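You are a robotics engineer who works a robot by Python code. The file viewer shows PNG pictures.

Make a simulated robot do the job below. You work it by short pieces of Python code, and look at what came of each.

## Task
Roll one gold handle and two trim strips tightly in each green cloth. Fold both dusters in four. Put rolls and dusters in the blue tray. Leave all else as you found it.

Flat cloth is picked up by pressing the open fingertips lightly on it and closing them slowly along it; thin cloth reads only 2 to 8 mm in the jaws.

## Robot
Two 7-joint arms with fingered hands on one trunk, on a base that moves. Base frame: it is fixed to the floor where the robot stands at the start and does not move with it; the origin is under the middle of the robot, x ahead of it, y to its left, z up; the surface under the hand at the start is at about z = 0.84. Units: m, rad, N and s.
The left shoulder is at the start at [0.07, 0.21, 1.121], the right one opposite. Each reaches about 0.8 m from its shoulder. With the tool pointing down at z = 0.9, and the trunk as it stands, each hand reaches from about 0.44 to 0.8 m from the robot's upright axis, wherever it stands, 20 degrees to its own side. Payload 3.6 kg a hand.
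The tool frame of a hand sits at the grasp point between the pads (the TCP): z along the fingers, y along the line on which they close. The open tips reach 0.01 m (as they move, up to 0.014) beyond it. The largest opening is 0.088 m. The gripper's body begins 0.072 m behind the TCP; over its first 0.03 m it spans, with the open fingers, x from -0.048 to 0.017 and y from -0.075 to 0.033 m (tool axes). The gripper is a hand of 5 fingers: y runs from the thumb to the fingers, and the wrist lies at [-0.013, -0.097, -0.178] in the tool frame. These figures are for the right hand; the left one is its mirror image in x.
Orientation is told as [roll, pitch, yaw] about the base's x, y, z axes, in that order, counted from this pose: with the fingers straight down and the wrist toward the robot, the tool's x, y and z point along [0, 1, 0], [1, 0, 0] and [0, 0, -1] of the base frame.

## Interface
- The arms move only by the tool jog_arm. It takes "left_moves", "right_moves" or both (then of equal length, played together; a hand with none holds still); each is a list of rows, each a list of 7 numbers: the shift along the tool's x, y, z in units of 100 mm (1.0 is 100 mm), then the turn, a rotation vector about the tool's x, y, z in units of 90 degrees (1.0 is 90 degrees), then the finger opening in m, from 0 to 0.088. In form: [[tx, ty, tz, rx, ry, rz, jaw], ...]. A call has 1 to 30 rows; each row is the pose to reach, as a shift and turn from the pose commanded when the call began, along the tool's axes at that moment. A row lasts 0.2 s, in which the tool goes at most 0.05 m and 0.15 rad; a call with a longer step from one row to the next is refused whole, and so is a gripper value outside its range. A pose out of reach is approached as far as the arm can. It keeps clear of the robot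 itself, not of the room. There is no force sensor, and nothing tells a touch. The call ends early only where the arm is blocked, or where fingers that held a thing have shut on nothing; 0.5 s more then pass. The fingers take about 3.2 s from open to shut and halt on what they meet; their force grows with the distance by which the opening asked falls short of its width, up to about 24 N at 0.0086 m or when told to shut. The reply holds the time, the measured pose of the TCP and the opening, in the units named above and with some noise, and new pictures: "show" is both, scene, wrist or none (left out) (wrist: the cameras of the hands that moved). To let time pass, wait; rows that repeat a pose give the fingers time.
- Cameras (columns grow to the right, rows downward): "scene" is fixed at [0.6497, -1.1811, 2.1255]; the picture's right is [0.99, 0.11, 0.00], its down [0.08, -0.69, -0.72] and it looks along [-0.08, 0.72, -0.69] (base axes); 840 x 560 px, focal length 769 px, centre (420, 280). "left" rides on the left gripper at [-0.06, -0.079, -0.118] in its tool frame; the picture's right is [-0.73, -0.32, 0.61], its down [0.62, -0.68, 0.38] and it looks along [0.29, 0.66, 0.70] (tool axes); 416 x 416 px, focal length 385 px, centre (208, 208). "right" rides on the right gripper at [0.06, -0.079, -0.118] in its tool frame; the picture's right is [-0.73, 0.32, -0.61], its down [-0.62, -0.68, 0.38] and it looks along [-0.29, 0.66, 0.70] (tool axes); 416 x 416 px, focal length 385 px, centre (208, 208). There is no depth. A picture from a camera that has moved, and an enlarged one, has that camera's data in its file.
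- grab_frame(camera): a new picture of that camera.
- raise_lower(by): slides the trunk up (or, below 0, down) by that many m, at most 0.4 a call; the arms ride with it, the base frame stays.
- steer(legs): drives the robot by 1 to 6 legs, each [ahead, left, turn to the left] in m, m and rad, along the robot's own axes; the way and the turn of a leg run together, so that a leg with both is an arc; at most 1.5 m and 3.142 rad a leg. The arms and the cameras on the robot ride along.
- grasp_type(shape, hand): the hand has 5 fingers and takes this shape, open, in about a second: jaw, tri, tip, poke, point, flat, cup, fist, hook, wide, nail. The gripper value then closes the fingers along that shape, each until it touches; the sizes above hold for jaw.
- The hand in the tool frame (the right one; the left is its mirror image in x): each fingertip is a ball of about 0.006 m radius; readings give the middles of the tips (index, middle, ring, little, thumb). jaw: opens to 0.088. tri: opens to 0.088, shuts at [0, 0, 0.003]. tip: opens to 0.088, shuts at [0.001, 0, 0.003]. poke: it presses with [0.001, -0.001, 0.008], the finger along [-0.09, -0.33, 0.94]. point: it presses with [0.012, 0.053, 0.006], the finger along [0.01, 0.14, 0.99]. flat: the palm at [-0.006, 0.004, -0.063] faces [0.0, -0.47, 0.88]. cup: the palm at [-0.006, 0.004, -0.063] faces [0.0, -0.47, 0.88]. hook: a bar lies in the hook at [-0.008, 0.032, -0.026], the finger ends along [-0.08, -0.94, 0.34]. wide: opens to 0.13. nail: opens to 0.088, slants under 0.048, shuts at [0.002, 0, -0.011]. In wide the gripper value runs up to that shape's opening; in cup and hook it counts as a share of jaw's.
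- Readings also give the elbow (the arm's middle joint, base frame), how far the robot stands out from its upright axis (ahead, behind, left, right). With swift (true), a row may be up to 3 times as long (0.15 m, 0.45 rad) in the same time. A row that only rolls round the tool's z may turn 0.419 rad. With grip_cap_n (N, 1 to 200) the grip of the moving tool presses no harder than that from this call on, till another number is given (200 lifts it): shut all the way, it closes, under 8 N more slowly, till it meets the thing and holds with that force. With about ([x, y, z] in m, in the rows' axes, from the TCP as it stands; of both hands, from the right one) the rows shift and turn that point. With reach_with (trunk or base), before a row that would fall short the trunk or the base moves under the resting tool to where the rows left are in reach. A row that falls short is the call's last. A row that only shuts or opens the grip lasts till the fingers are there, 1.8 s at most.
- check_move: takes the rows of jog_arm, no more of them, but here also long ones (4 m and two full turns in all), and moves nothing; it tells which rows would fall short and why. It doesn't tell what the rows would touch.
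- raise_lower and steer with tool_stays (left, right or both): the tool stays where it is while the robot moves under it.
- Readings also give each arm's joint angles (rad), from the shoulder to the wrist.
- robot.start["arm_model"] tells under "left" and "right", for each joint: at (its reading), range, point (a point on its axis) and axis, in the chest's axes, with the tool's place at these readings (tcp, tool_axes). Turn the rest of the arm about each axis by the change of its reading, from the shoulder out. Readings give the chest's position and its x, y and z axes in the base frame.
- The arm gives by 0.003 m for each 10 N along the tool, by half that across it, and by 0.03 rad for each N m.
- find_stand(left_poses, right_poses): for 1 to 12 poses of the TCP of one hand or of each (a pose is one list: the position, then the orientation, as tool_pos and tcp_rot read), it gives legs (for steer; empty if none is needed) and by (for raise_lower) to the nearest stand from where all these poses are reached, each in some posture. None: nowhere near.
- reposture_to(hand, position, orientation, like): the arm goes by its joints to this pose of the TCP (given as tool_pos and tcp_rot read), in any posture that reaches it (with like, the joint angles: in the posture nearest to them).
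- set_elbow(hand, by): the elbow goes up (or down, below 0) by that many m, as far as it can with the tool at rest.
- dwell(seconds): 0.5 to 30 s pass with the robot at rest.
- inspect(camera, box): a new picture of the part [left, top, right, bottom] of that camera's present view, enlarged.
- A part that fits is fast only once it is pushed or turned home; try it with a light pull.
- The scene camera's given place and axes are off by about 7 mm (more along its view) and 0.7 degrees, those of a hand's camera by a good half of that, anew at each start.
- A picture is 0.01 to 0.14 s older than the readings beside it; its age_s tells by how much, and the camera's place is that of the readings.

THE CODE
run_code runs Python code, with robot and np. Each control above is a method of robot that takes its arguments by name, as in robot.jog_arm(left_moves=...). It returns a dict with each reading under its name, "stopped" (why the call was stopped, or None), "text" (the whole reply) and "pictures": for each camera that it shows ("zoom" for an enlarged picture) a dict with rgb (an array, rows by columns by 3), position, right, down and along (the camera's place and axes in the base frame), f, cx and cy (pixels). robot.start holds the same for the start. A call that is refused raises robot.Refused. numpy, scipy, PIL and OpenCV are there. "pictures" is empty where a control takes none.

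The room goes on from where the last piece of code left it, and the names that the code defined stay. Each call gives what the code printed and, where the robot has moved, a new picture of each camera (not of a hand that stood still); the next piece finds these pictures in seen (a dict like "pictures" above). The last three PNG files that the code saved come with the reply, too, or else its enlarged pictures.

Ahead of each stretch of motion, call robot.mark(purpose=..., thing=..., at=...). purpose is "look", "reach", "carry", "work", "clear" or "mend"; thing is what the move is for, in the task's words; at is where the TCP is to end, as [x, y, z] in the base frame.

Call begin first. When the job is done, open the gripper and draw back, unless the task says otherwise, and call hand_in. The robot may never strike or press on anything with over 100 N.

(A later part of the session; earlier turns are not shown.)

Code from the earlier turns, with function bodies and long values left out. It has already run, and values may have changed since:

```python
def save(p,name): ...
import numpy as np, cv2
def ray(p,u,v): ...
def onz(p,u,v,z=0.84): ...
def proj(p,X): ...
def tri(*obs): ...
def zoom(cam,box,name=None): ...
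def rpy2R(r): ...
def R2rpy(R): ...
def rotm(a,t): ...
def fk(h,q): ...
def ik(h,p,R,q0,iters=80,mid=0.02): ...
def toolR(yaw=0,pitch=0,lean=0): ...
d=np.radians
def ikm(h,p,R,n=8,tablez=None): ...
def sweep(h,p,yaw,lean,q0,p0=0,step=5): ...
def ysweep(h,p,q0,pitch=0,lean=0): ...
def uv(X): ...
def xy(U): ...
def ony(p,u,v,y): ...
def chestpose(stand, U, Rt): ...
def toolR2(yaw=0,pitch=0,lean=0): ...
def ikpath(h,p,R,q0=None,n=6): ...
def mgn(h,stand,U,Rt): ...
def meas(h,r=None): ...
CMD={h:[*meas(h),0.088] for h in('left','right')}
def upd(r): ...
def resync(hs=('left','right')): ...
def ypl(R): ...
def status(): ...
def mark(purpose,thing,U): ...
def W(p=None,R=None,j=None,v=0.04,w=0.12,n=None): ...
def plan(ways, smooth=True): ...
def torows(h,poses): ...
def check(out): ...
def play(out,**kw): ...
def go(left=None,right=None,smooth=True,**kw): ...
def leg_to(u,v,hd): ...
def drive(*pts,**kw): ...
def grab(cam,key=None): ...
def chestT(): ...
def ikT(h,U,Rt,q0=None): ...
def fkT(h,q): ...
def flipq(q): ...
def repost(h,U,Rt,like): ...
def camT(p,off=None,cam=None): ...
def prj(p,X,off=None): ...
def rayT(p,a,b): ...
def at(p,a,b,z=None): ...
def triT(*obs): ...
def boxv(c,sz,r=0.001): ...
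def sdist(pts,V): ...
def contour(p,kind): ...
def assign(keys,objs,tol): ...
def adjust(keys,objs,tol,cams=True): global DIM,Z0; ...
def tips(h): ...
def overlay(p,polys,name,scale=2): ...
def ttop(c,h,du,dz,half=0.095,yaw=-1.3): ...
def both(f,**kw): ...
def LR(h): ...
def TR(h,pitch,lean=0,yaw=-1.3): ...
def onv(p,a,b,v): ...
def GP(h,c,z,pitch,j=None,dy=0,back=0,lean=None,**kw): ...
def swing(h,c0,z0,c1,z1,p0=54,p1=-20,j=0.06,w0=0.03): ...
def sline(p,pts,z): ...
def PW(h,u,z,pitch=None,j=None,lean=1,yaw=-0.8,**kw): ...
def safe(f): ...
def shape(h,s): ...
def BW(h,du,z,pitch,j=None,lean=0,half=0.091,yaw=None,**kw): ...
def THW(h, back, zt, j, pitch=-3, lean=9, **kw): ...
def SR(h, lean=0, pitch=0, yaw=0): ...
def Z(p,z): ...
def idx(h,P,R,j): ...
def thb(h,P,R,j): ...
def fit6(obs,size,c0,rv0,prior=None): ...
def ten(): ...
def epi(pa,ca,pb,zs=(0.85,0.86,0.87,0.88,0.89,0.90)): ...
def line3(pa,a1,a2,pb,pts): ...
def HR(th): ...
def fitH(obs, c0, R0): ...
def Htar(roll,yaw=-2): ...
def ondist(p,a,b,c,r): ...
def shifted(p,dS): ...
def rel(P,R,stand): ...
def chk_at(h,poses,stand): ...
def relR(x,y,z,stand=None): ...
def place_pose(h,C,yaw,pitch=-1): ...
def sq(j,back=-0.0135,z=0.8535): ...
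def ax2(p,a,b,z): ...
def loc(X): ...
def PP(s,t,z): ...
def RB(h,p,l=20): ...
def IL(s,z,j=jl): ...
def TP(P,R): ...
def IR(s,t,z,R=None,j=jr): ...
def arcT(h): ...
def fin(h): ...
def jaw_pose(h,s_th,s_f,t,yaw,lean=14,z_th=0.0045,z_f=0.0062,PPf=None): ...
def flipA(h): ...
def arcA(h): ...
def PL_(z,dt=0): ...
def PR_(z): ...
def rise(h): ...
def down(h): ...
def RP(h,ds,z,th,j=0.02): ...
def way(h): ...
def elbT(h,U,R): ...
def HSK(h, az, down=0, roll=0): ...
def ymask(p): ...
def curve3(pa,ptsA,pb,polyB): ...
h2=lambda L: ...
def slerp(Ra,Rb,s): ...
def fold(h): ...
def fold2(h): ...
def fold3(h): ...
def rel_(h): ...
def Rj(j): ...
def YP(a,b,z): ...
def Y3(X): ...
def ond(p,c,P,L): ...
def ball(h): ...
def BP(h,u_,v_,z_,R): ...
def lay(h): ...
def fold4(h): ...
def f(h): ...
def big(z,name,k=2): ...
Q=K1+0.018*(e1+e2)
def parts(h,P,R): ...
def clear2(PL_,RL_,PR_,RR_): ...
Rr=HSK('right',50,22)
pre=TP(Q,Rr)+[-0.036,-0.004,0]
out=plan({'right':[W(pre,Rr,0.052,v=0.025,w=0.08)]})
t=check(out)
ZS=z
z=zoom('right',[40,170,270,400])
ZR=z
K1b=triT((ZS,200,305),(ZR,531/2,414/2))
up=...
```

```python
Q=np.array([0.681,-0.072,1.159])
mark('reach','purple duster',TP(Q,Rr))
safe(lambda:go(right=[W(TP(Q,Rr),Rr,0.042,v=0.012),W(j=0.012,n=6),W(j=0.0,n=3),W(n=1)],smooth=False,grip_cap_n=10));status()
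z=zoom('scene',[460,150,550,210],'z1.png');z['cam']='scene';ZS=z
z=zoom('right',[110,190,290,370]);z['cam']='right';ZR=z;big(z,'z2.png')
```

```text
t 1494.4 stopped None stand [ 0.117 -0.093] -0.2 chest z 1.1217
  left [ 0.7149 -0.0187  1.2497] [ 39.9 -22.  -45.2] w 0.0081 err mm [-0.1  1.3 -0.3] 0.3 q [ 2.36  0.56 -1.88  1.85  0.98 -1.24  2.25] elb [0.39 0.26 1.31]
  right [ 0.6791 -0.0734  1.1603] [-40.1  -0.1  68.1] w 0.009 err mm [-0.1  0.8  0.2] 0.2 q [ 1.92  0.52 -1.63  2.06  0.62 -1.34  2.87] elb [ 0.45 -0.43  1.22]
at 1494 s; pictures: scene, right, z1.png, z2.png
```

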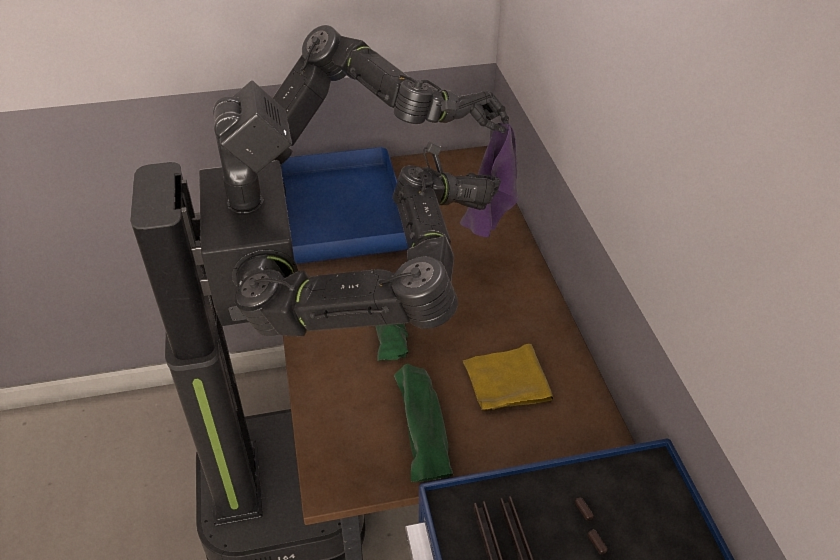

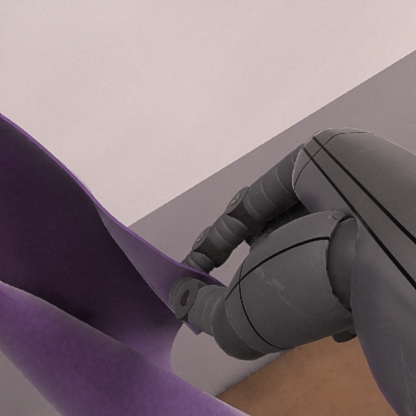

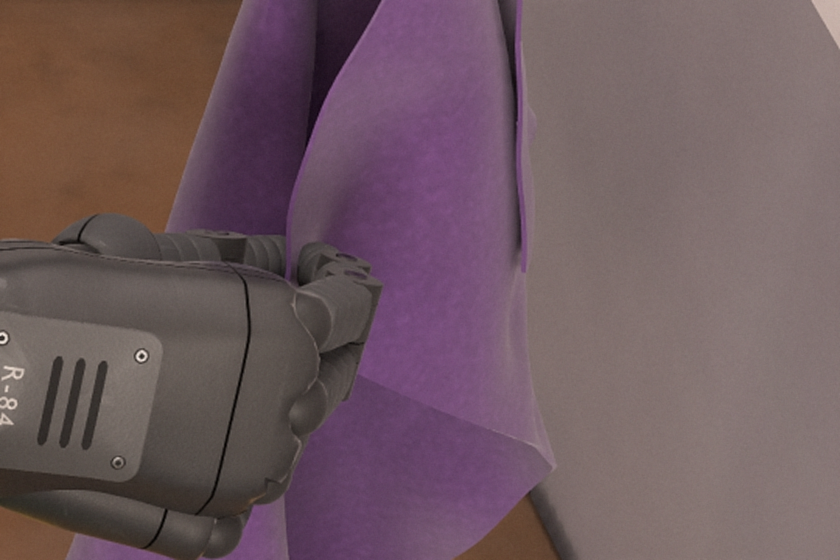

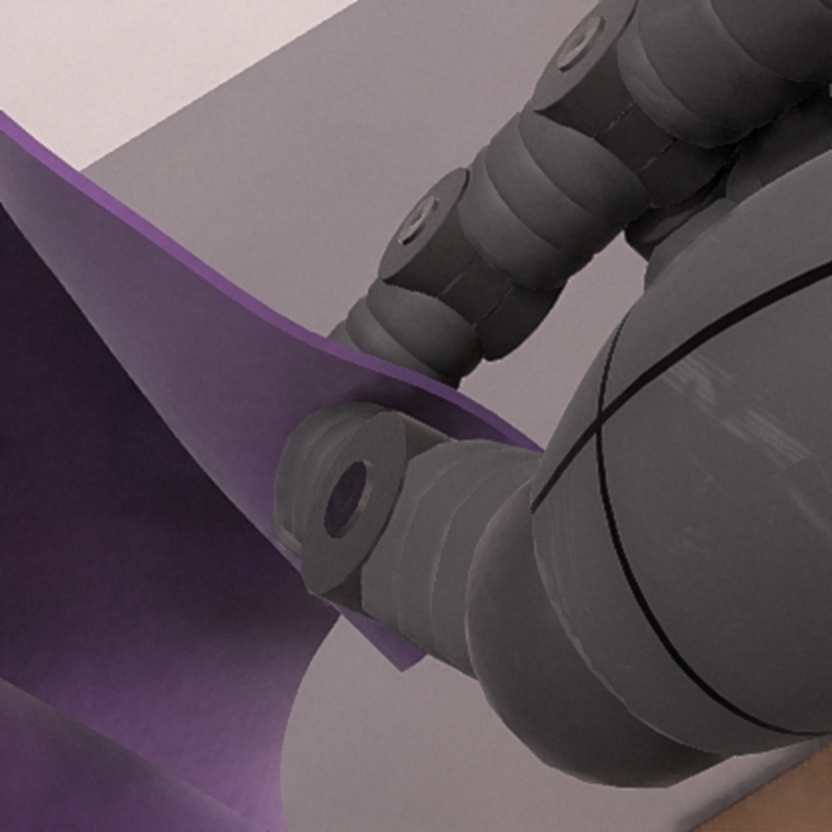

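```python
CMD['right'][2]=0.0
PRh=np.array([0.67,-0.115,1.32]);RRh=TR('right',-25,55,10)
PLh=np.array([0.68,-0.015,1.255]);RLh=TR('left',-22,58,-10)
P0={h:CMD[h][0].copy() for h in CMD};R0={h:CMD[h][1].copy() for h in CMD}
ways={'left':[W((0.705,-0.015,1.25),slerp(R0['left'],RLh,0.4),v=0.015,w=0.08),W((0.69,-0.012,1.25),slerp(R0['left'],RLh,0.75),v=0.015,w=0.08),W(PLh,RLh,v=0.015,w=0.08)],
      'right':[W((0.68,-0.105,1.19),slerp(R0['right'],RRh,0.4),v=0.02),W((0.675,-0.125,1.26),slerp(R0['right'],RRh,0.75),v=0.02),W(PRh,RRh,v=0.02)]}
out=plan(ways);t=check(out);print(t[:120],len(out['left']))
for a,b in list(zip(out['left'],out['right']))[::2]: print(round(np.linalg.norm(a[0]-b[0]),3),clear2(a[0],a[1],b[0],b[1])[:2])
```

```text
every row is in reach
left fingertips at the last pose, as now bent (base frame): [[0.655, 0.201, 1.257], [0.633, 0.245, 14
0.109 [(0.093, 'cam', 'cam'), (0.109, 'tcp', 'tcp')]
0.108 [(0.108, 'tcp', 'tcp'), (0.118, 'cam', 'cam')]
0.11 [(0.11, 'tcp', 'tcp'), (0.153, 'cam', 'cam')]
0.106 [(0.106, 'tcp', 'tcp'), (0.183, 'cam', 'cam')]
0.11 [(0.11, 'tcp', 'tcp'), (0.191, 'palm', 'tcp')]
0.113 [(0.113, 'tcp', 'tcp'), (0.194, 'palm', 'tcp')]
0.116 [(0.116, 'tcp', 'tcp'), (0.192, 'palm', 'tcp')]
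at 1494 s; pictures: scene
```

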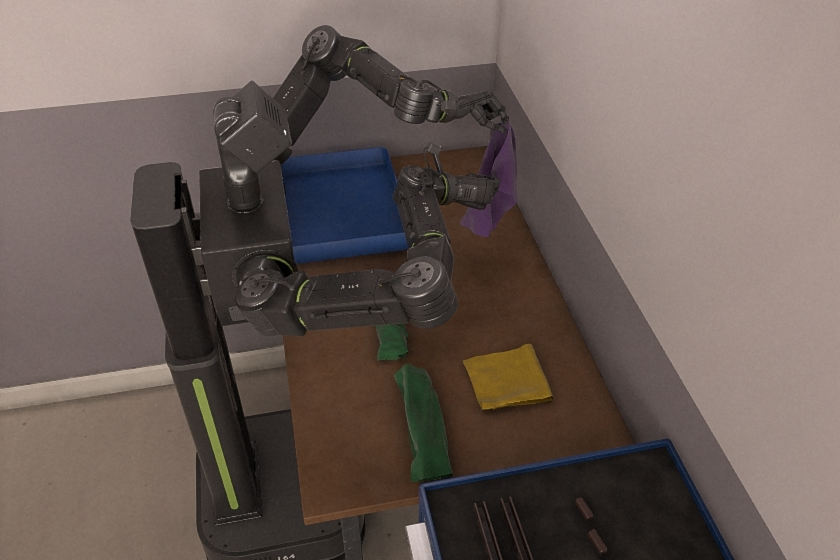

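```python
PLh=np.array([0.68,-0.023,1.258]);ways['left'][-1]=W(PLh,RLh,v=0.015,w=0.08);ways['left'][1]['p']=np.array([0.69,-0.016,1.25])
out=plan(ways);mark('work','purple duster',PRh)
safe(lambda:play(out,grip_cap_n=10));status()
z=zoom('scene',[410,95,590,245],'z1.png');z['cam']='scene';ZS=z
```

```text
t 1498.2 stopped None stand [ 0.117 -0.093] -0.2 chest z 1.1224
  left [ 0.6797 -0.0218  1.2579] [ -9.7 -21.9 -58.1] w 0.0081 err mm [-0.3  1.2 -0.1] 0.3 q [ 2.    0.92 -1.57  1.72  2.05 -0.46  0.76] elb [0.38 0.34 1.21]
  right [ 0.6697 -0.114   1.3202] [  9.7 -24.8  55.2] w 0.0093 err mm [-0.3  1.   0.2] 0.3 q [ 2.17  0.76 -1.61  1.65  1.92 -0.49  0.97] elb [ 0.39 -0.49  1.26]
at 1498 s; pictures: scene, right, left, z1.png
```

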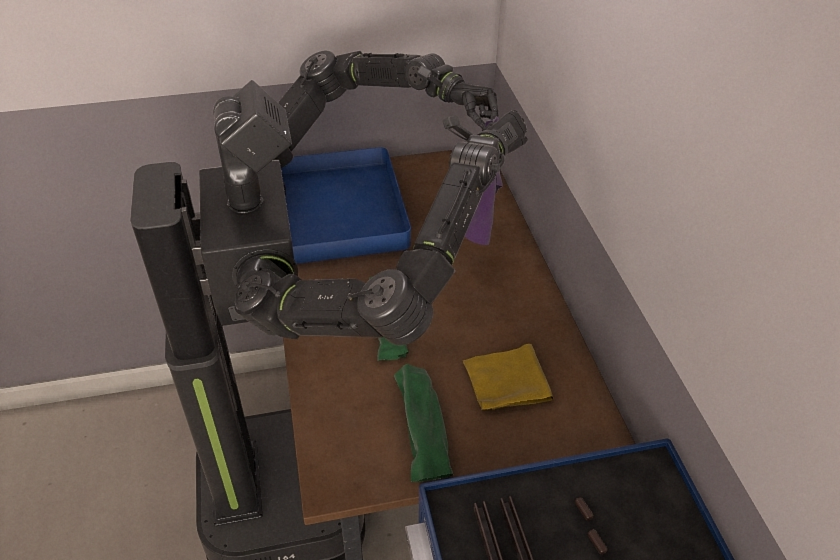

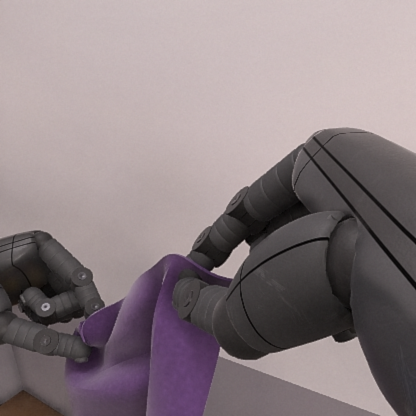

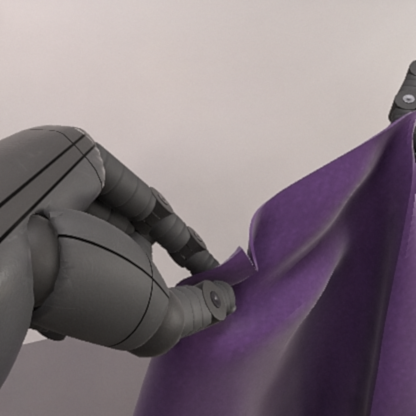

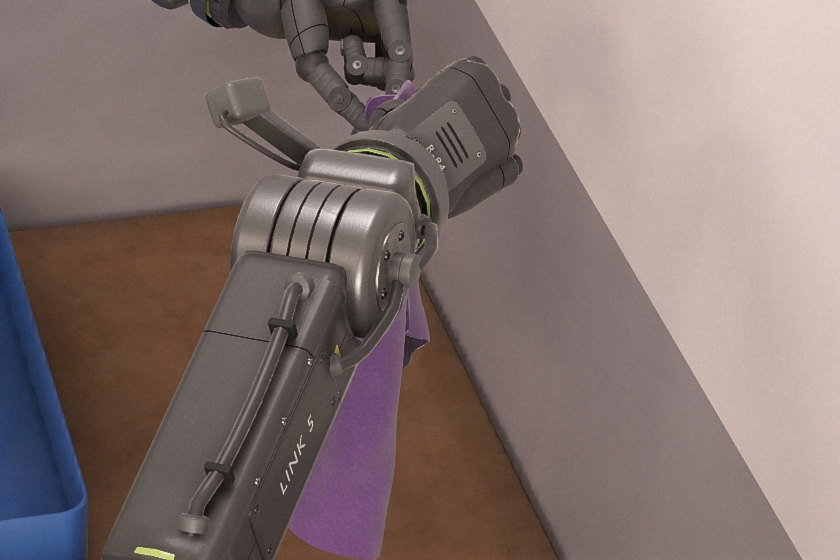

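```python
RLp=HSK('left',-85,22);PLp=np.array([0.655,0.035,1.085])
RRh2=TR('right',-25,35,-10)
p=CMD['left'][0].copy();R0l=CMD['left'][1].copy()
ways={'left':[W(p+[0,-0.004,-0.008],j=0.03,n=4),W(p+[-0.005,0.045,0.0],j=0.036,v=0.025),W((0.665,0.045,1.17),slerp(R0l,RLp,0.6),0.04),W(PLp,RLp,0.042)],
      'right':[W(),W(),W(PRh,slerp(RRh,RRh2,0.5)),W(PRh+[0,0,0.005],RRh2)]}
out=plan(ways);t=check(out);print(t[:120],len(out['left']),elbT('left',PLp,RLp))
if t.startswith('every row'):
    mark('reach','purple duster',PLp)
    safe(lambda:play(out,grip_cap_n=10));upd(robot.dwell(seconds=1.5));status()
    z=zoom('scene',[410,115,590,265],'z1.png');z['cam']='scene';ZS=z
    pl=grab('left');big(pl,'z2.png')
```

```text
every row is in reach
left fingertips at the last pose, as now bent (base frame): [[0.616, 0.242, 1.085], [0.588, 0.285, 12 (array([0.328, 0.393, 1.131]), np.float64(0.0), np.float64(0.48))
t 1504.4 stopped None stand [ 0.117 -0.093] -0.2 chest z 1.1205
  left [0.6541 0.036  1.0853] [  5.    0.1 -68.1] w 0.04 err mm [-0.9  1.   0.3] 0.2 q [ 2.02  1.17 -2.03  2.05  1.56 -0.19  1.48] elb [0.32 0.39 1.17]
  right [ 0.6697 -0.1132  1.325 ] [ -9.9 -24.9  34.9] w 0.0093 err mm [-0.3  1.8  0. ] 0.1 q [ 2.6   0.53 -1.96  1.69  1.48 -0.83  1.63] elb [ 0.34 -0.44  1.35]
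at 1505 s; pictures: scene, right, left, z1.png, z2.png
```

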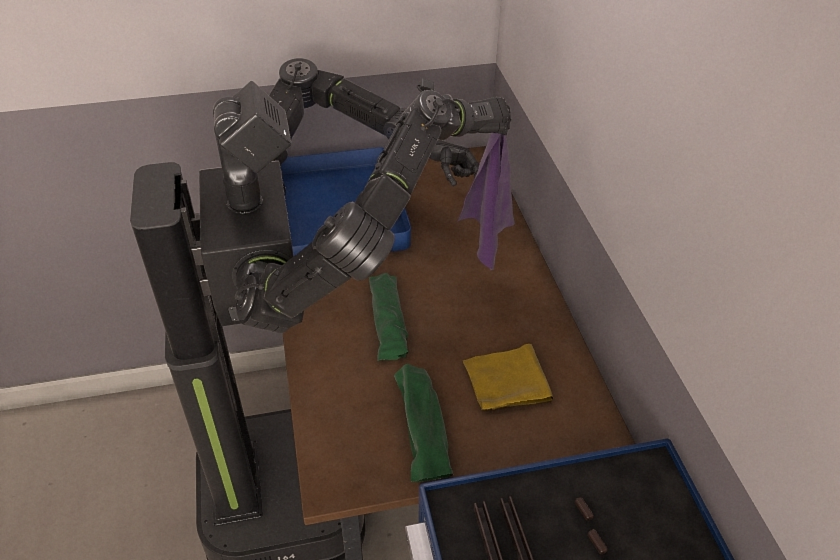

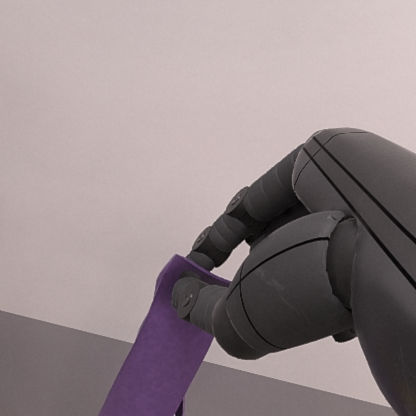

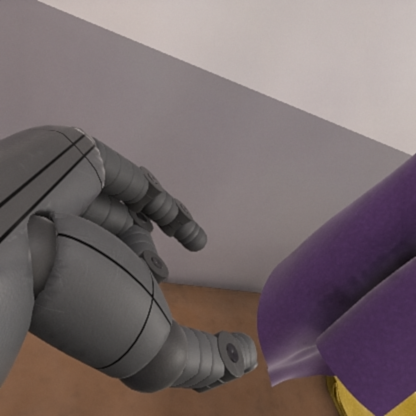

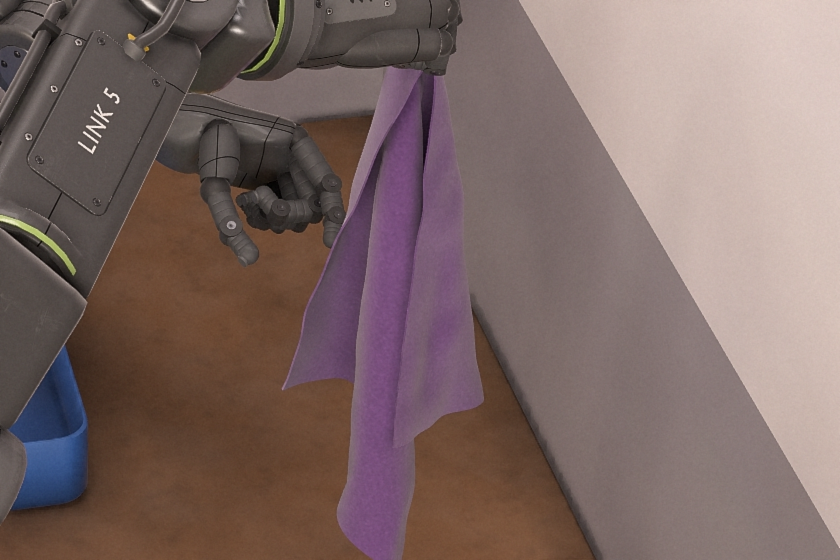

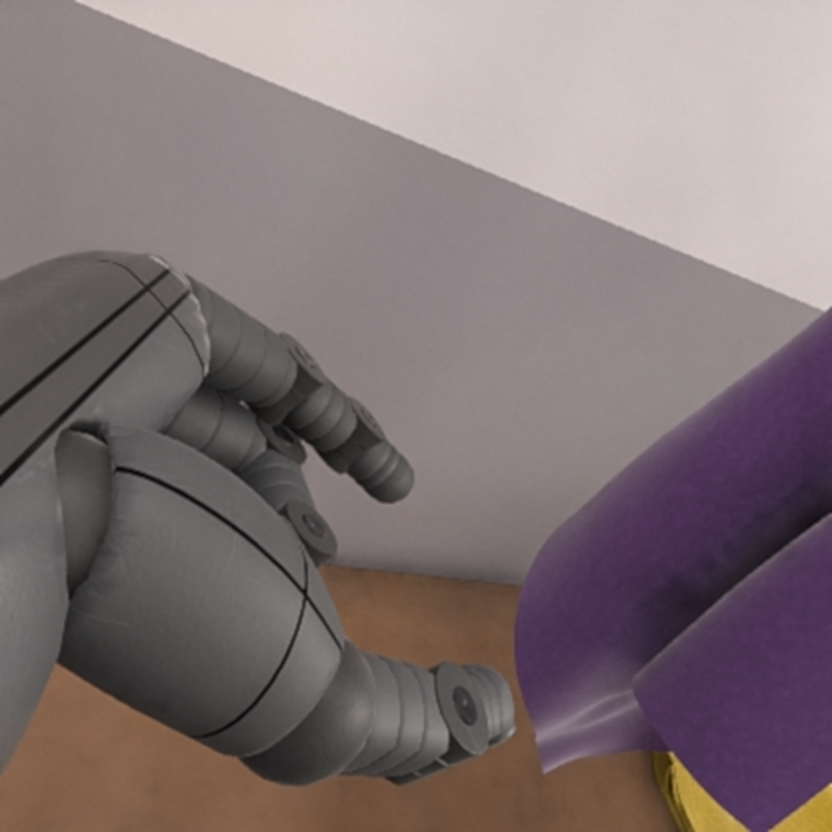

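```python
C0=ball('right')
for nm,c,L in (('near',(283,390),0.285),('front',(394,447),0.275),('vertex',(483,403),0.29)):
    print(nm,ondist(ZS,*c,C0,L))
z=zoom('right',[90,220,286,416]);z['cam']='right';big(z,'z1.png')
z=zoom('scene',[465,120,535,180],'z2.png');z['cam']='scene'
z=zoom('scene',[445,185,535,275],'z3.png');z['cam']='scene';ZS2=z
print(triT((ZS2,*( (np.array([490,269])-[ZS2['cx']*0,0])*0+[0,0])),(pl,272,386)) if 0 else '')
```

```text
near [array([ 0.5348, -0.3642,  1.3124]), array([ 0.6286, -0.0554,  1.0478])]
front [array([ 0.5875, -0.3715,  1.2751]), array([ 0.6781, -0.1208,  1.0487])]
vertex [array([ 0.6177, -0.399 ,  1.3183]), array([ 0.7433, -0.0881,  1.0439])]
at 1508 s; pictures: z1.png, z2.png, z3.png
```

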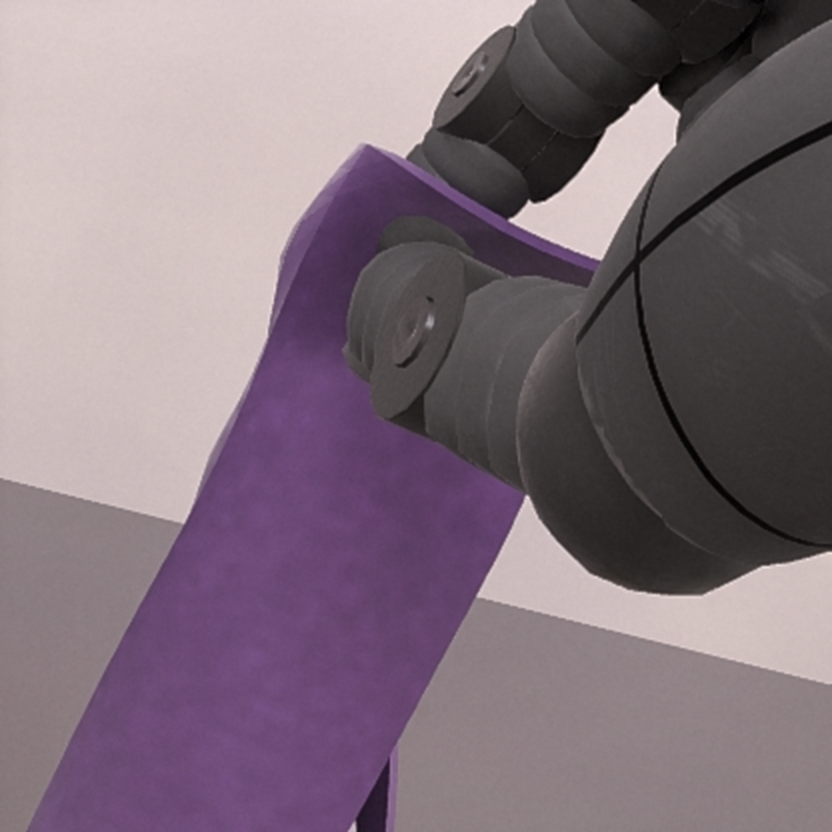

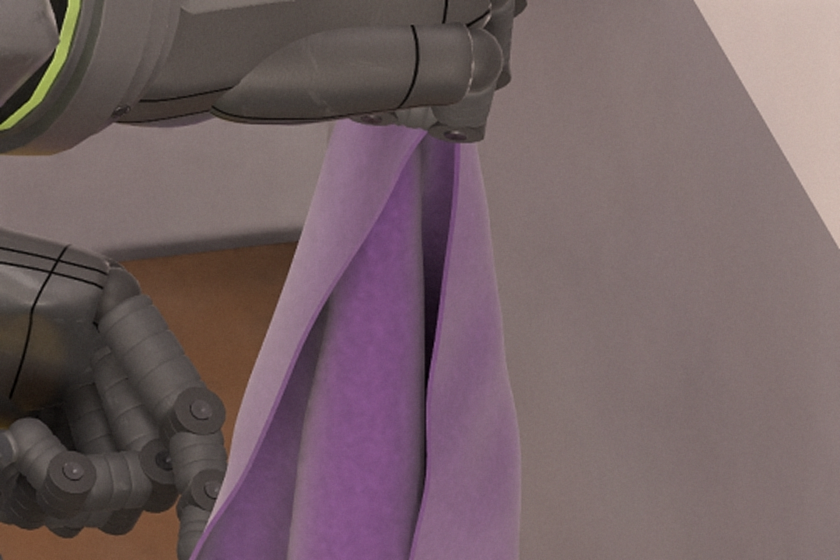

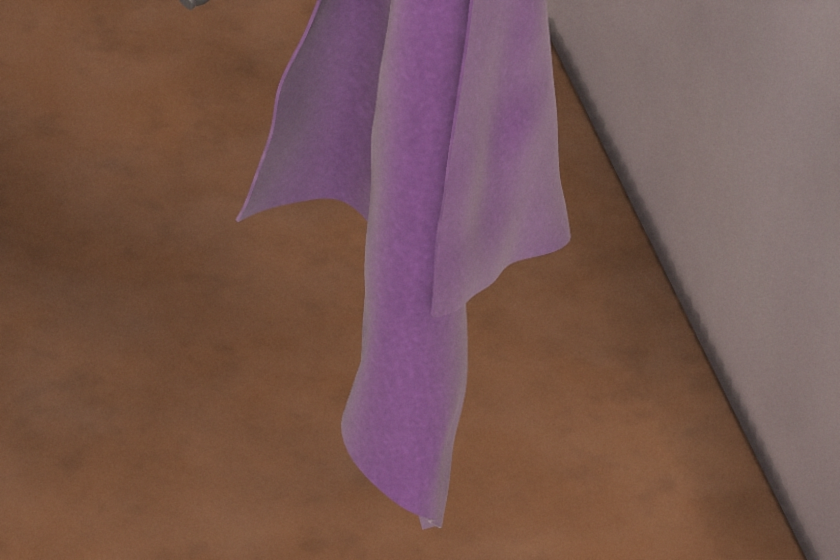

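```python
K4=np.array([0.6286,-0.0554,1.0478])
for Ph in ((0.73,-0.10,1.30),(0.73,-0.02,1.30)):
  Ph=np.array(Ph)
  for yw in (-35,-50,-65):
    s=''
    for ln,pt in ((10,-25),(30,-25),(10,-45),(30,-45)):
        e=elbT('right',Ph,TR('right',pt,ln,yw));s+=f' [{ln},{pt}] {e[1]} m{e[2]}'
    Kn=Ph+rotm([0,0,1],d(yw+10))@(K4-C0)
    print(Ph,yw,s,Kn.round(3))
  for azl in (-25,-35,-45,-55):
    s=''
    for dn in (15,30,45):
        R=HSK('left',azl,dn);e=elbT('left',Kn-R[:,2]*0.02,R);s+=f' [{dn}] {e[0]} {e[1]} m{e[2]}'
    print('   left',azl,s)
```

```text
[ 0.73 -0.1   1.3 ] -35  [10,-25] 0.0001 m0.03 [30,-25] 0.0 m0.16 [10,-45] 0.0 m0.04 [30,-45] 0.0 m0.11 [ 0.716 -0.029  1.024]
[ 0.73 -0.1   1.3 ] -50  [10,-25] 0.0622 m0.02 [30,-25] 0.0 m0.06 [10,-45] 0.0422 m0.02 [30,-45] 0.0001 m0.03 [ 0.735 -0.028  1.024]
[ 0.73 -0.1   1.3 ] -65  [10,-25] 0.1482 m0.02 [30,-25] 0.0337 m0.02 [10,-45] 0.1231 m0.02 [30,-45] 0.0373 m0.02 [ 0.754 -0.032  1.024]
   left -25  [15] [0.348 0.063 0.863] 0.0 m0.18 [30] [0.471 0.234 1.162] 0.0754 m0.02 [45] [0.459 0.194 1.248] 0.0001 m0.02
   left -35  [15] [0.372 0.151 0.876] 0.0 m0.16 [30] [0.457 0.267 1.098] 0.0305 m0.02 [45] [0.459 0.237 1.21 ] 0.0001 m0.06
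   left -45  [15] [0.388 0.234 0.917] 0.0 m0.27 [30] [0.439 0.287 1.059] 0.0001 m0.12 [45] [0.453 0.269 1.168] 0.0 m0.14
   left -55  [15] [0.388 0.276 0.947] 0.0 m0.49 [30] [0.425 0.303 1.05 ] 0.0 m0.34 [45] [0.443 0.289 1.151] 0.0 m0.3
[ 0.73 -0.02  1.3 ] -35  [10,-25] 0.0304 m0.02 [30,-25] 0.0 m0.14 [10,-45] 0.0112 m0.02 [30,-45] 0.0 m0.1 [0.716 0.051 1.024]
[ 0.73 -0.02  1.3 ] -50  [10,-25] 0.1643 m0.02 [30,-25] 0.0048 m0.02 [10,-45] 0.1053 m0.02 [30,-45] 0.009 m0.02 [0.735 0.052 1.024]
[ 0.73 -0.02  1.3 ] -65  [10,-25] 0.2034 m0.02 [30,-25] 0.1051 m0.02 [10,-45] 0.1702 m0.02 [30,-45] 0.0843 m0.02 [0.754 0.048 1.024]
   left -25  [15] [0.352 0.146 0.861] 0.0001 m0.14 [30] [0.434 0.304 1.123] 0.0499 m0.02 [45] [0.436 0.271 1.222] 0.0001 m0.02
   left -35  [15] [0.365 0.262 0.913] 0.0 m0.2 [30] [0.412 0.325 1.075] 0.0001 m0.06 [45] [0.427 0.305 1.179] 0.0001 m0.09
   left -45  [15] [0.358 0.307 0.946] 0.0 m0.42 [30] [0.393 0.34  1.058] 0.0 m0.27 [45] [0.414 0.326 1.15 ] 0.0 m0.22
   left -55  [15] [0.353 0.339 0.983] 0.0 m0.55 [30] [0.38  0.355 1.074] 0.0 m0.53 [45] [0.402 0.339 1.144] 0.0 m0.41
at 1508 s; pictures: none, as the robot has not moved
```

```python
Ph=np.array([0.725,-0.07,1.315]);Rh=TR('right',-25,35,-42)
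Kn=Ph+rotm([0,0,1],d(-32))@(K4-C0);print(Kn)
Rl=HSK('left',-44,30);Pl=Kn+[-0.06,0.03,0.025]
out=plan({'left':[W((0.645,0.05,1.075),slerp(CMD['left'][1],Rl,0.5),0.048,v=0.02,w=0.08),W(Pl,Rl,0.05,v=0.02,w=0.08)],'right':[W((CMD['right'][0]+Ph)/2,slerp(CMD['right'][1],Rh,0.5),v=0.008,w=0.06),W(Ph,Rh,v=0.008,w=0.06)]})
t=check(out);print(t[:120],len(out['left']),elbT('left',Pl,Rl))
if t.startswith('every row'):
    mark('reach','purple duster',Pl)
    safe(lambda:play(out,grip_cap_n=10));upd(robot.dwell(seconds=1.5));status()
    z=zoom('scene',[440,130,580,270],'z1.png');z['cam']='scene';ZS=z
    pl=grab('left');big(pl,'z2.png')
```

```text
[0.7202 0.0021 1.0393]
every row is in reach
left fingertips at the last pose, as now bent (base frame): [[0.629, 0.262, 1.062], [0.58, 0.253,  10 (array([0.39 , 0.352, 1.113]), np.float64(0.0001), np.float64(0.04))
t 1512.9 stopped None stand [ 0.117 -0.093] -0.2 chest z 1.1219
  left [0.6588 0.033  1.0643] [ 46.    0.1 -60. ] w 0.0505 err mm [-1.4  0.9  0. ] 0.1 q [ 1.8   0.96 -1.74  2.34  0.51 -1.3   2.78] elb [0.38 0.35 1.16]
  right [ 0.7246 -0.069   1.3153] [-41.8 -25.2  34.8] w 0.0093 err mm [-0.4  1.   0.3] 0.3 q [ 2.54  0.06 -2.01  1.31  1.37 -1.28  2.02] elb [ 0.37 -0.3   1.37]
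at 1513 s; pictures: scene, right, left, z1.png, z2.png
```

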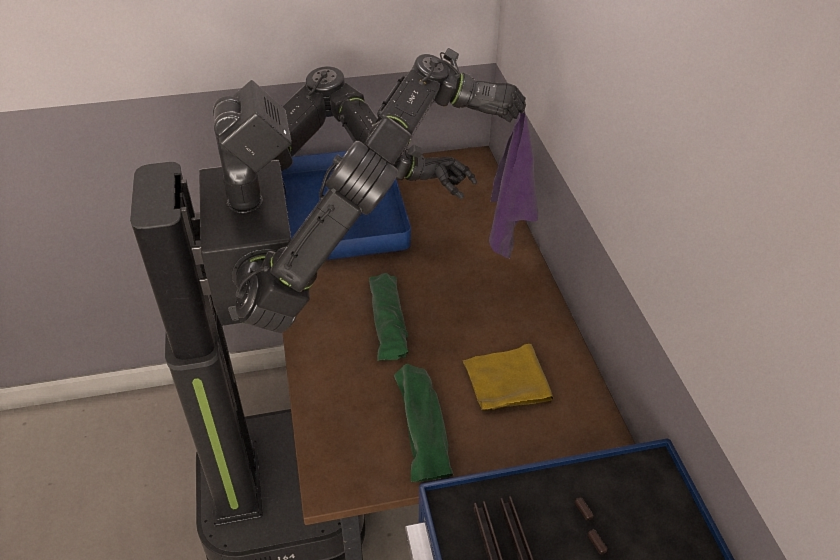

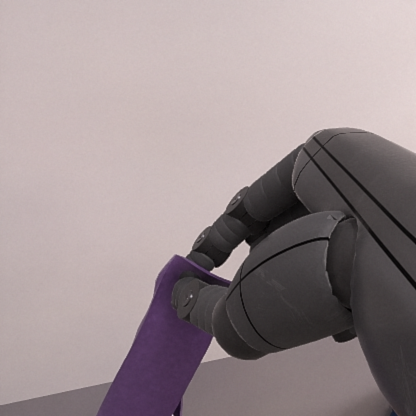

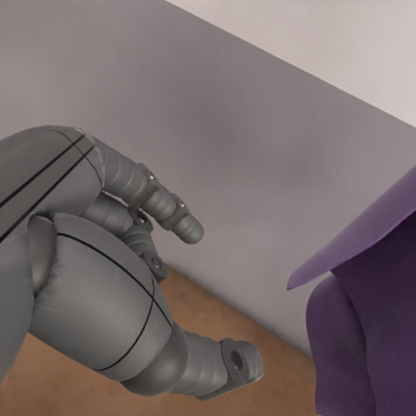

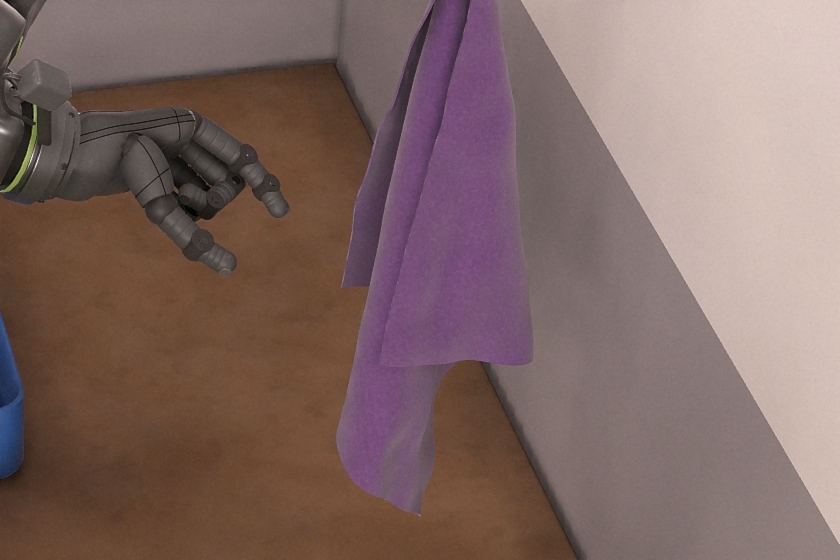

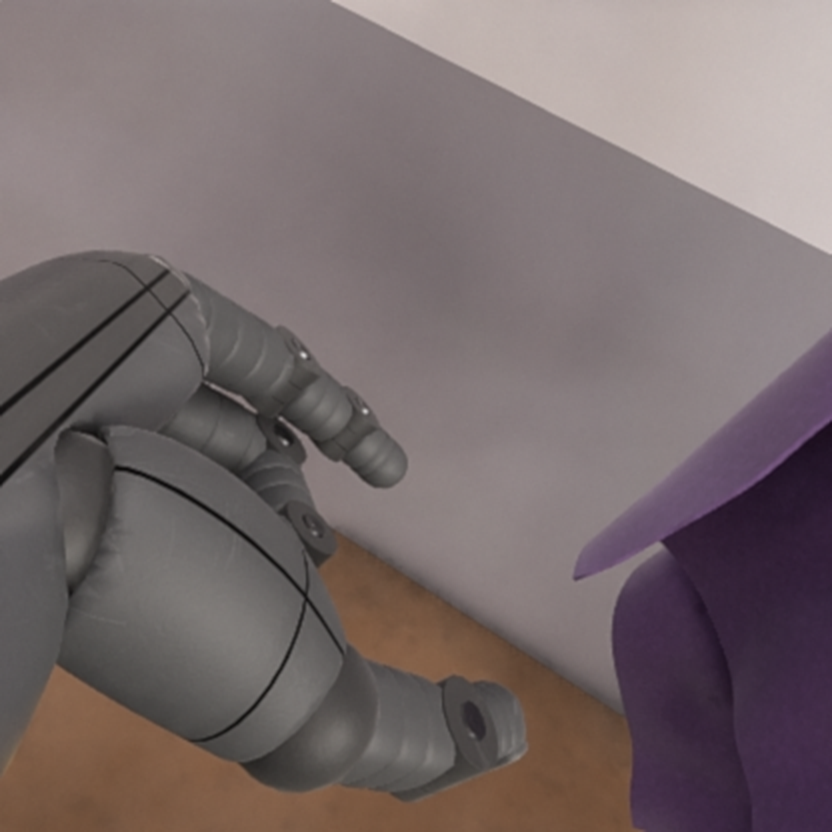

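```python
K4=triT((ZS,342,287),(pl,574/2,580/2));print('K4',K4,np.linalg.norm(K4[0]-ball('right')))
print('upper',curve3(pl,h2([(620,562),(665,538),(740,492),(825,428)]),ZS,[(342,287),(350,245),(356,200),(372,155),(385,115),(410,50),(432,0)]))
print('lower',line3(pl,(574/2,580/2),(580/2,550/2),ZS,[(355,287),(368,287)]))
print('K2',ondist(ZS,381,365,ball('right'),0.275))
print('thumb check',triT((ZS,227,264),(pl,490/2,722/2)),tips('left')[4],'index',triT((ZS,279,208),(pl,382/2,460/2)),tips('left')[0])
```

```text
K4 (array([0.7079, 0.0006, 1.0402]), [0.0011, 0.0011]) 0.28276043846330107
upper [[[0.7067, -0.0059, 1.0526]], [[0.706, -0.0104, 1.0661]], [[0.7053, -0.0162, 1.087]], [[0.7046, -0.0204, 1.1092]]]
lower [array([0.7167, 0.0015, 1.0393]), array([0.7248, 0.002 , 1.0375])]
K2 [array([ 0.619 , -0.3159,  1.2546]), array([ 0.711 , -0.0689,  1.0389])]
thumb check (array([0.6404, 0.0084, 1.0624]), [0.0011, 0.0011]) [0.6388 0.0089 1.0628] index (array([0.6841, 0.0539, 1.0616]), [0.001, 0.001]) [0.6824 0.0527 1.0625]
at 1513 s; pictures: none, as the robot has not moved
```

```python
K4p=np.array([0.7065,0.0005,1.0406]);e1=np.array([-0.07,-0.39,0.92]);e2=np.array([0.98,0.08,-0.15])
Q=K4p+0.0165*(e1+e2)
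for azl,dn,rl in ((-38,30,14),(-42,30,14),(-44,30,10),(-44,30,0)):
    Rl=HSK('left',azl,dn,rl)
    out=plan({'left':[W(TP(Q,Rl)+[-0.038,0.002,0.004],Rl,0.04,v=0.02,w=0.08),W(TP(Q,Rl),Rl,0.036,v=0.012)]})
    t=check(out);print(azl,t[:120],elbT('left',TP(Q,Rl),Rl))
    if t.startswith('every row'): break
if t.startswith('every row'):
    mark('reach','purple duster',TP(Q,Rl))
    safe(lambda:play(out));status()
    z=zoom('scene',[455,165,545,225],'z1.png');z['cam']='scene';ZS=z
    z=zoom('left',[130,190,330,390]);z['cam']='left';ZL=z;big(z,'z2.png')
```

```text
-38 every row is in reach
left fingertips at the last pose, as now bent (base frame): [[0.699, 0.252, 1.059], [0.647, 0.237, (array([0.43 , 0.304, 1.071]), np.float64(0.0001), np.float64(0.04))
t 1514.8 stopped None stand [ 0.117 -0.093] -0.2 chest z 1.1209
  left [ 0.7186 -0.0022  1.0542] [ 44.8 -11.8 -59.5] w 0.0353 err mm [-0.8  0.8 -0.6] 0.4 q [ 1.76  0.75 -1.81  2.11  0.3  -1.29  2.74] elb [0.43 0.31 1.16]
  right [ 0.7247 -0.0692  1.3153] [-41.8 -25.2  34.8] w 0.0093 err mm [-0.3  0.8  0.3] 0.3 q [ 2.54  0.06 -2.01  1.31  1.37 -1.28  2.01] elb [ 0.37 -0.3   1.37]
at 1515 s; pictures: scene, left, z1.png, z2.png
```

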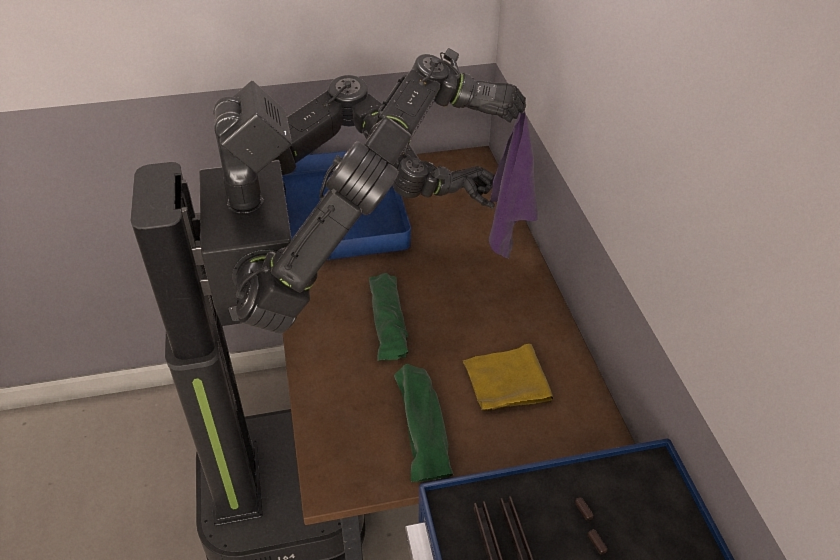

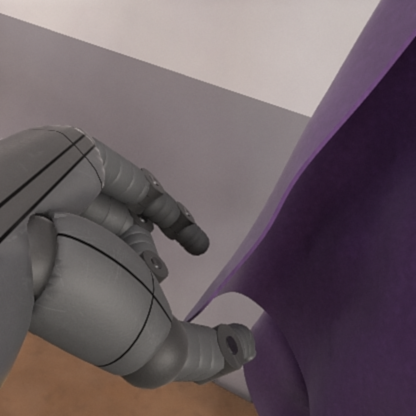

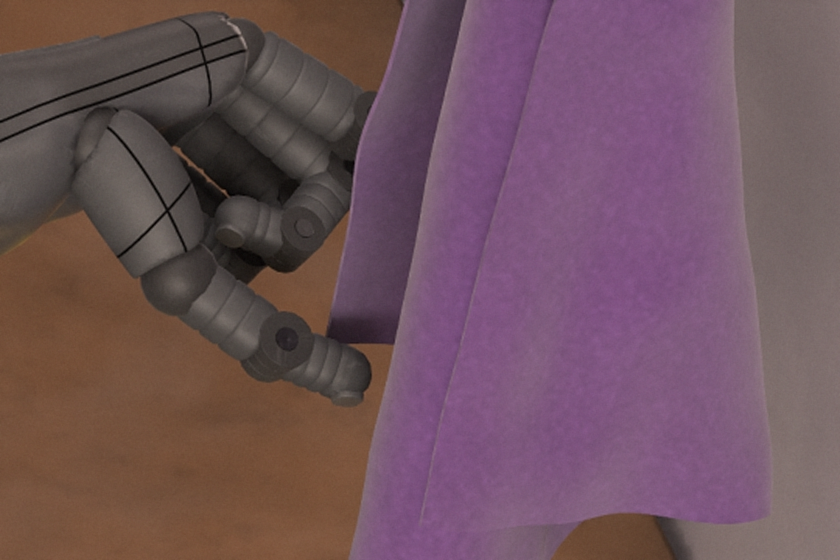

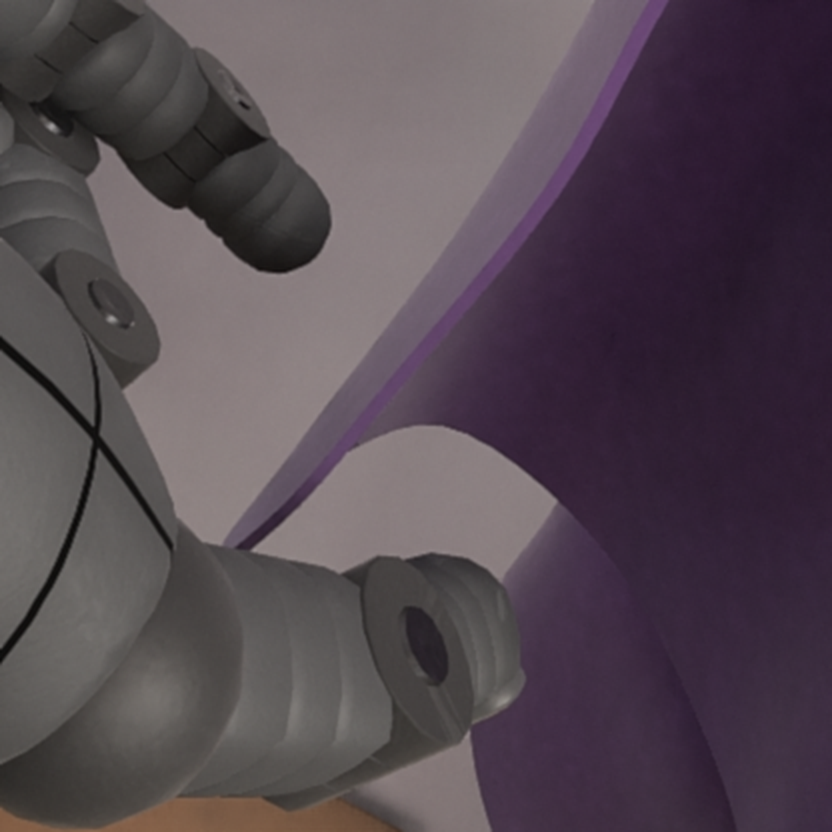

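```python
p=CMD['left'][0]+[0.002,0,0]
safe(lambda:go(left=[W(p,j=0.012,n=5),W(j=0.0,n=3),W(n=1)],smooth=False,grip_cap_n=10));status()
z=zoom('left',[130,190,330,390]);z['cam']='left';ZL=z;big(z,'z2.png')
```

```text
t 1518.3 stopped None stand [ 0.117 -0.093] -0.2 chest z 1.1209
  left [ 0.7205 -0.0024  1.0547] [ 44.8 -11.8 -59.5] w 0.0059 err mm [-1.   0.6 -0.1] 0.4 q [ 1.76  0.74 -1.81  2.1   0.3  -1.29  2.73] elb [0.43 0.3  1.16]
  right [ 0.7246 -0.0692  1.3153] [-41.8 -25.2  34.9] w 0.0093 err mm [-0.4  0.8  0.3] 0.3 q [ 2.54  0.06 -2.01  1.31  1.37 -1.28  2.01] elb [ 0.37 -0.3   1.37]
at 1518 s; pictures: scene, left, z2.png
```

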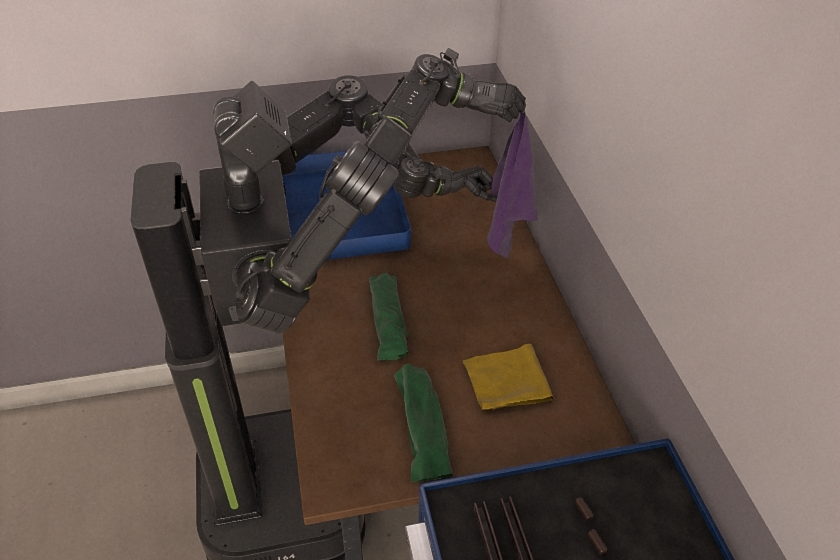

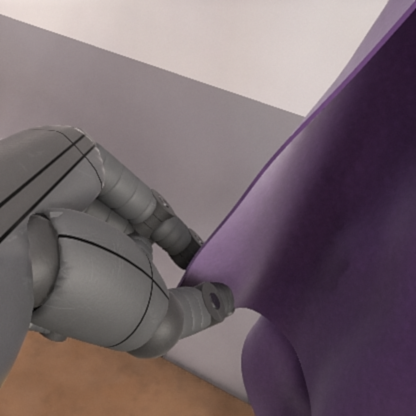

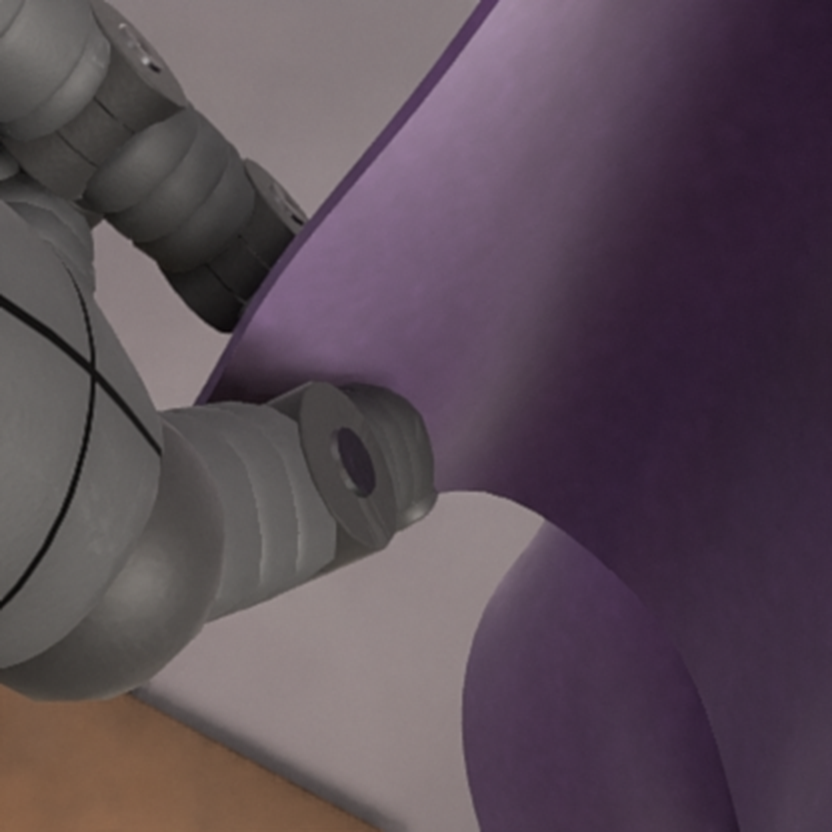

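```python
CMD['left'][2]=0.0
P0={h:CMD[h][0].copy() for h in CMD};R0={h:CMD[h][1].copy() for h in CMD}
PE={'left':np.array([0.68,0.04,1.235]),'right':np.array([0.68,-0.205,1.235])};RE={'left':TR('left',-25,15,0),'right':TR('right',-25,35,0)}
ways={'left':[W((0.71,0.05,1.11),slerp(R0['left'],RE['left'],0.4),v=0.022),W((0.69,0.055,1.18),slerp(R0['left'],RE['left'],0.75),v=0.022),W(PE['left'],RE['left'],v=0.02)],
      'right':[W((0.71,-0.115,1.29),slerp(R0['right'],RE['right'],0.4)),W((0.69,-0.172,1.26),slerp(R0['right'],RE['right'],0.75)),W(PE['right'],RE['right'])]}
out=plan(ways);t=check(out);print(t[:120],[round(float(np.linalg.norm(a[0]-b[0])),3) for a,b in zip(out['left'],out['right'])],np.linalg.norm(P0['left']-P0['right']))
if t.startswith('every row'):
    mark('work','purple duster',PE['left'])
    safe(lambda:play(out,grip_cap_n=10));status()
    z=zoom('scene',[410,105,610,285],'z1.png');z['cam']='scene';ZS=z
```

```text
every row is in reach
left fingertips at the last pose, as now bent (base frame): [[0.638, 0.254, 1.236], [0.605, 0.266, [0.257, 0.249, 0.244, 0.242, 0.238, 0.235, 0.236, 0.239, 0.239, 0.24, 0.245] 0.2687021459539005
t 1524.0 stopped None stand [ 0.117 -0.093] -0.2 chest z 1.1213
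  left [0.6787 0.0403 1.2346] [  0.1 -25.1 -15.1] w 0.0062 err mm [-1.3  0.3 -0.4] 0.2 q [ 2.4   0.84 -1.85  1.89  1.32 -0.99  1.26] elb [0.35 0.33 1.28]
  right [ 0.6798 -0.2043  1.2352] [  0.1 -25.1  35. ] w 0.0093 err mm [-0.2  0.7  0.2] 0.2 q [ 2.46  0.9  -2.04  1.9   1.44 -0.58  1.34] elb [ 0.33 -0.53  1.28]
at 1524 s; pictures: scene, right, left, z1.png
```

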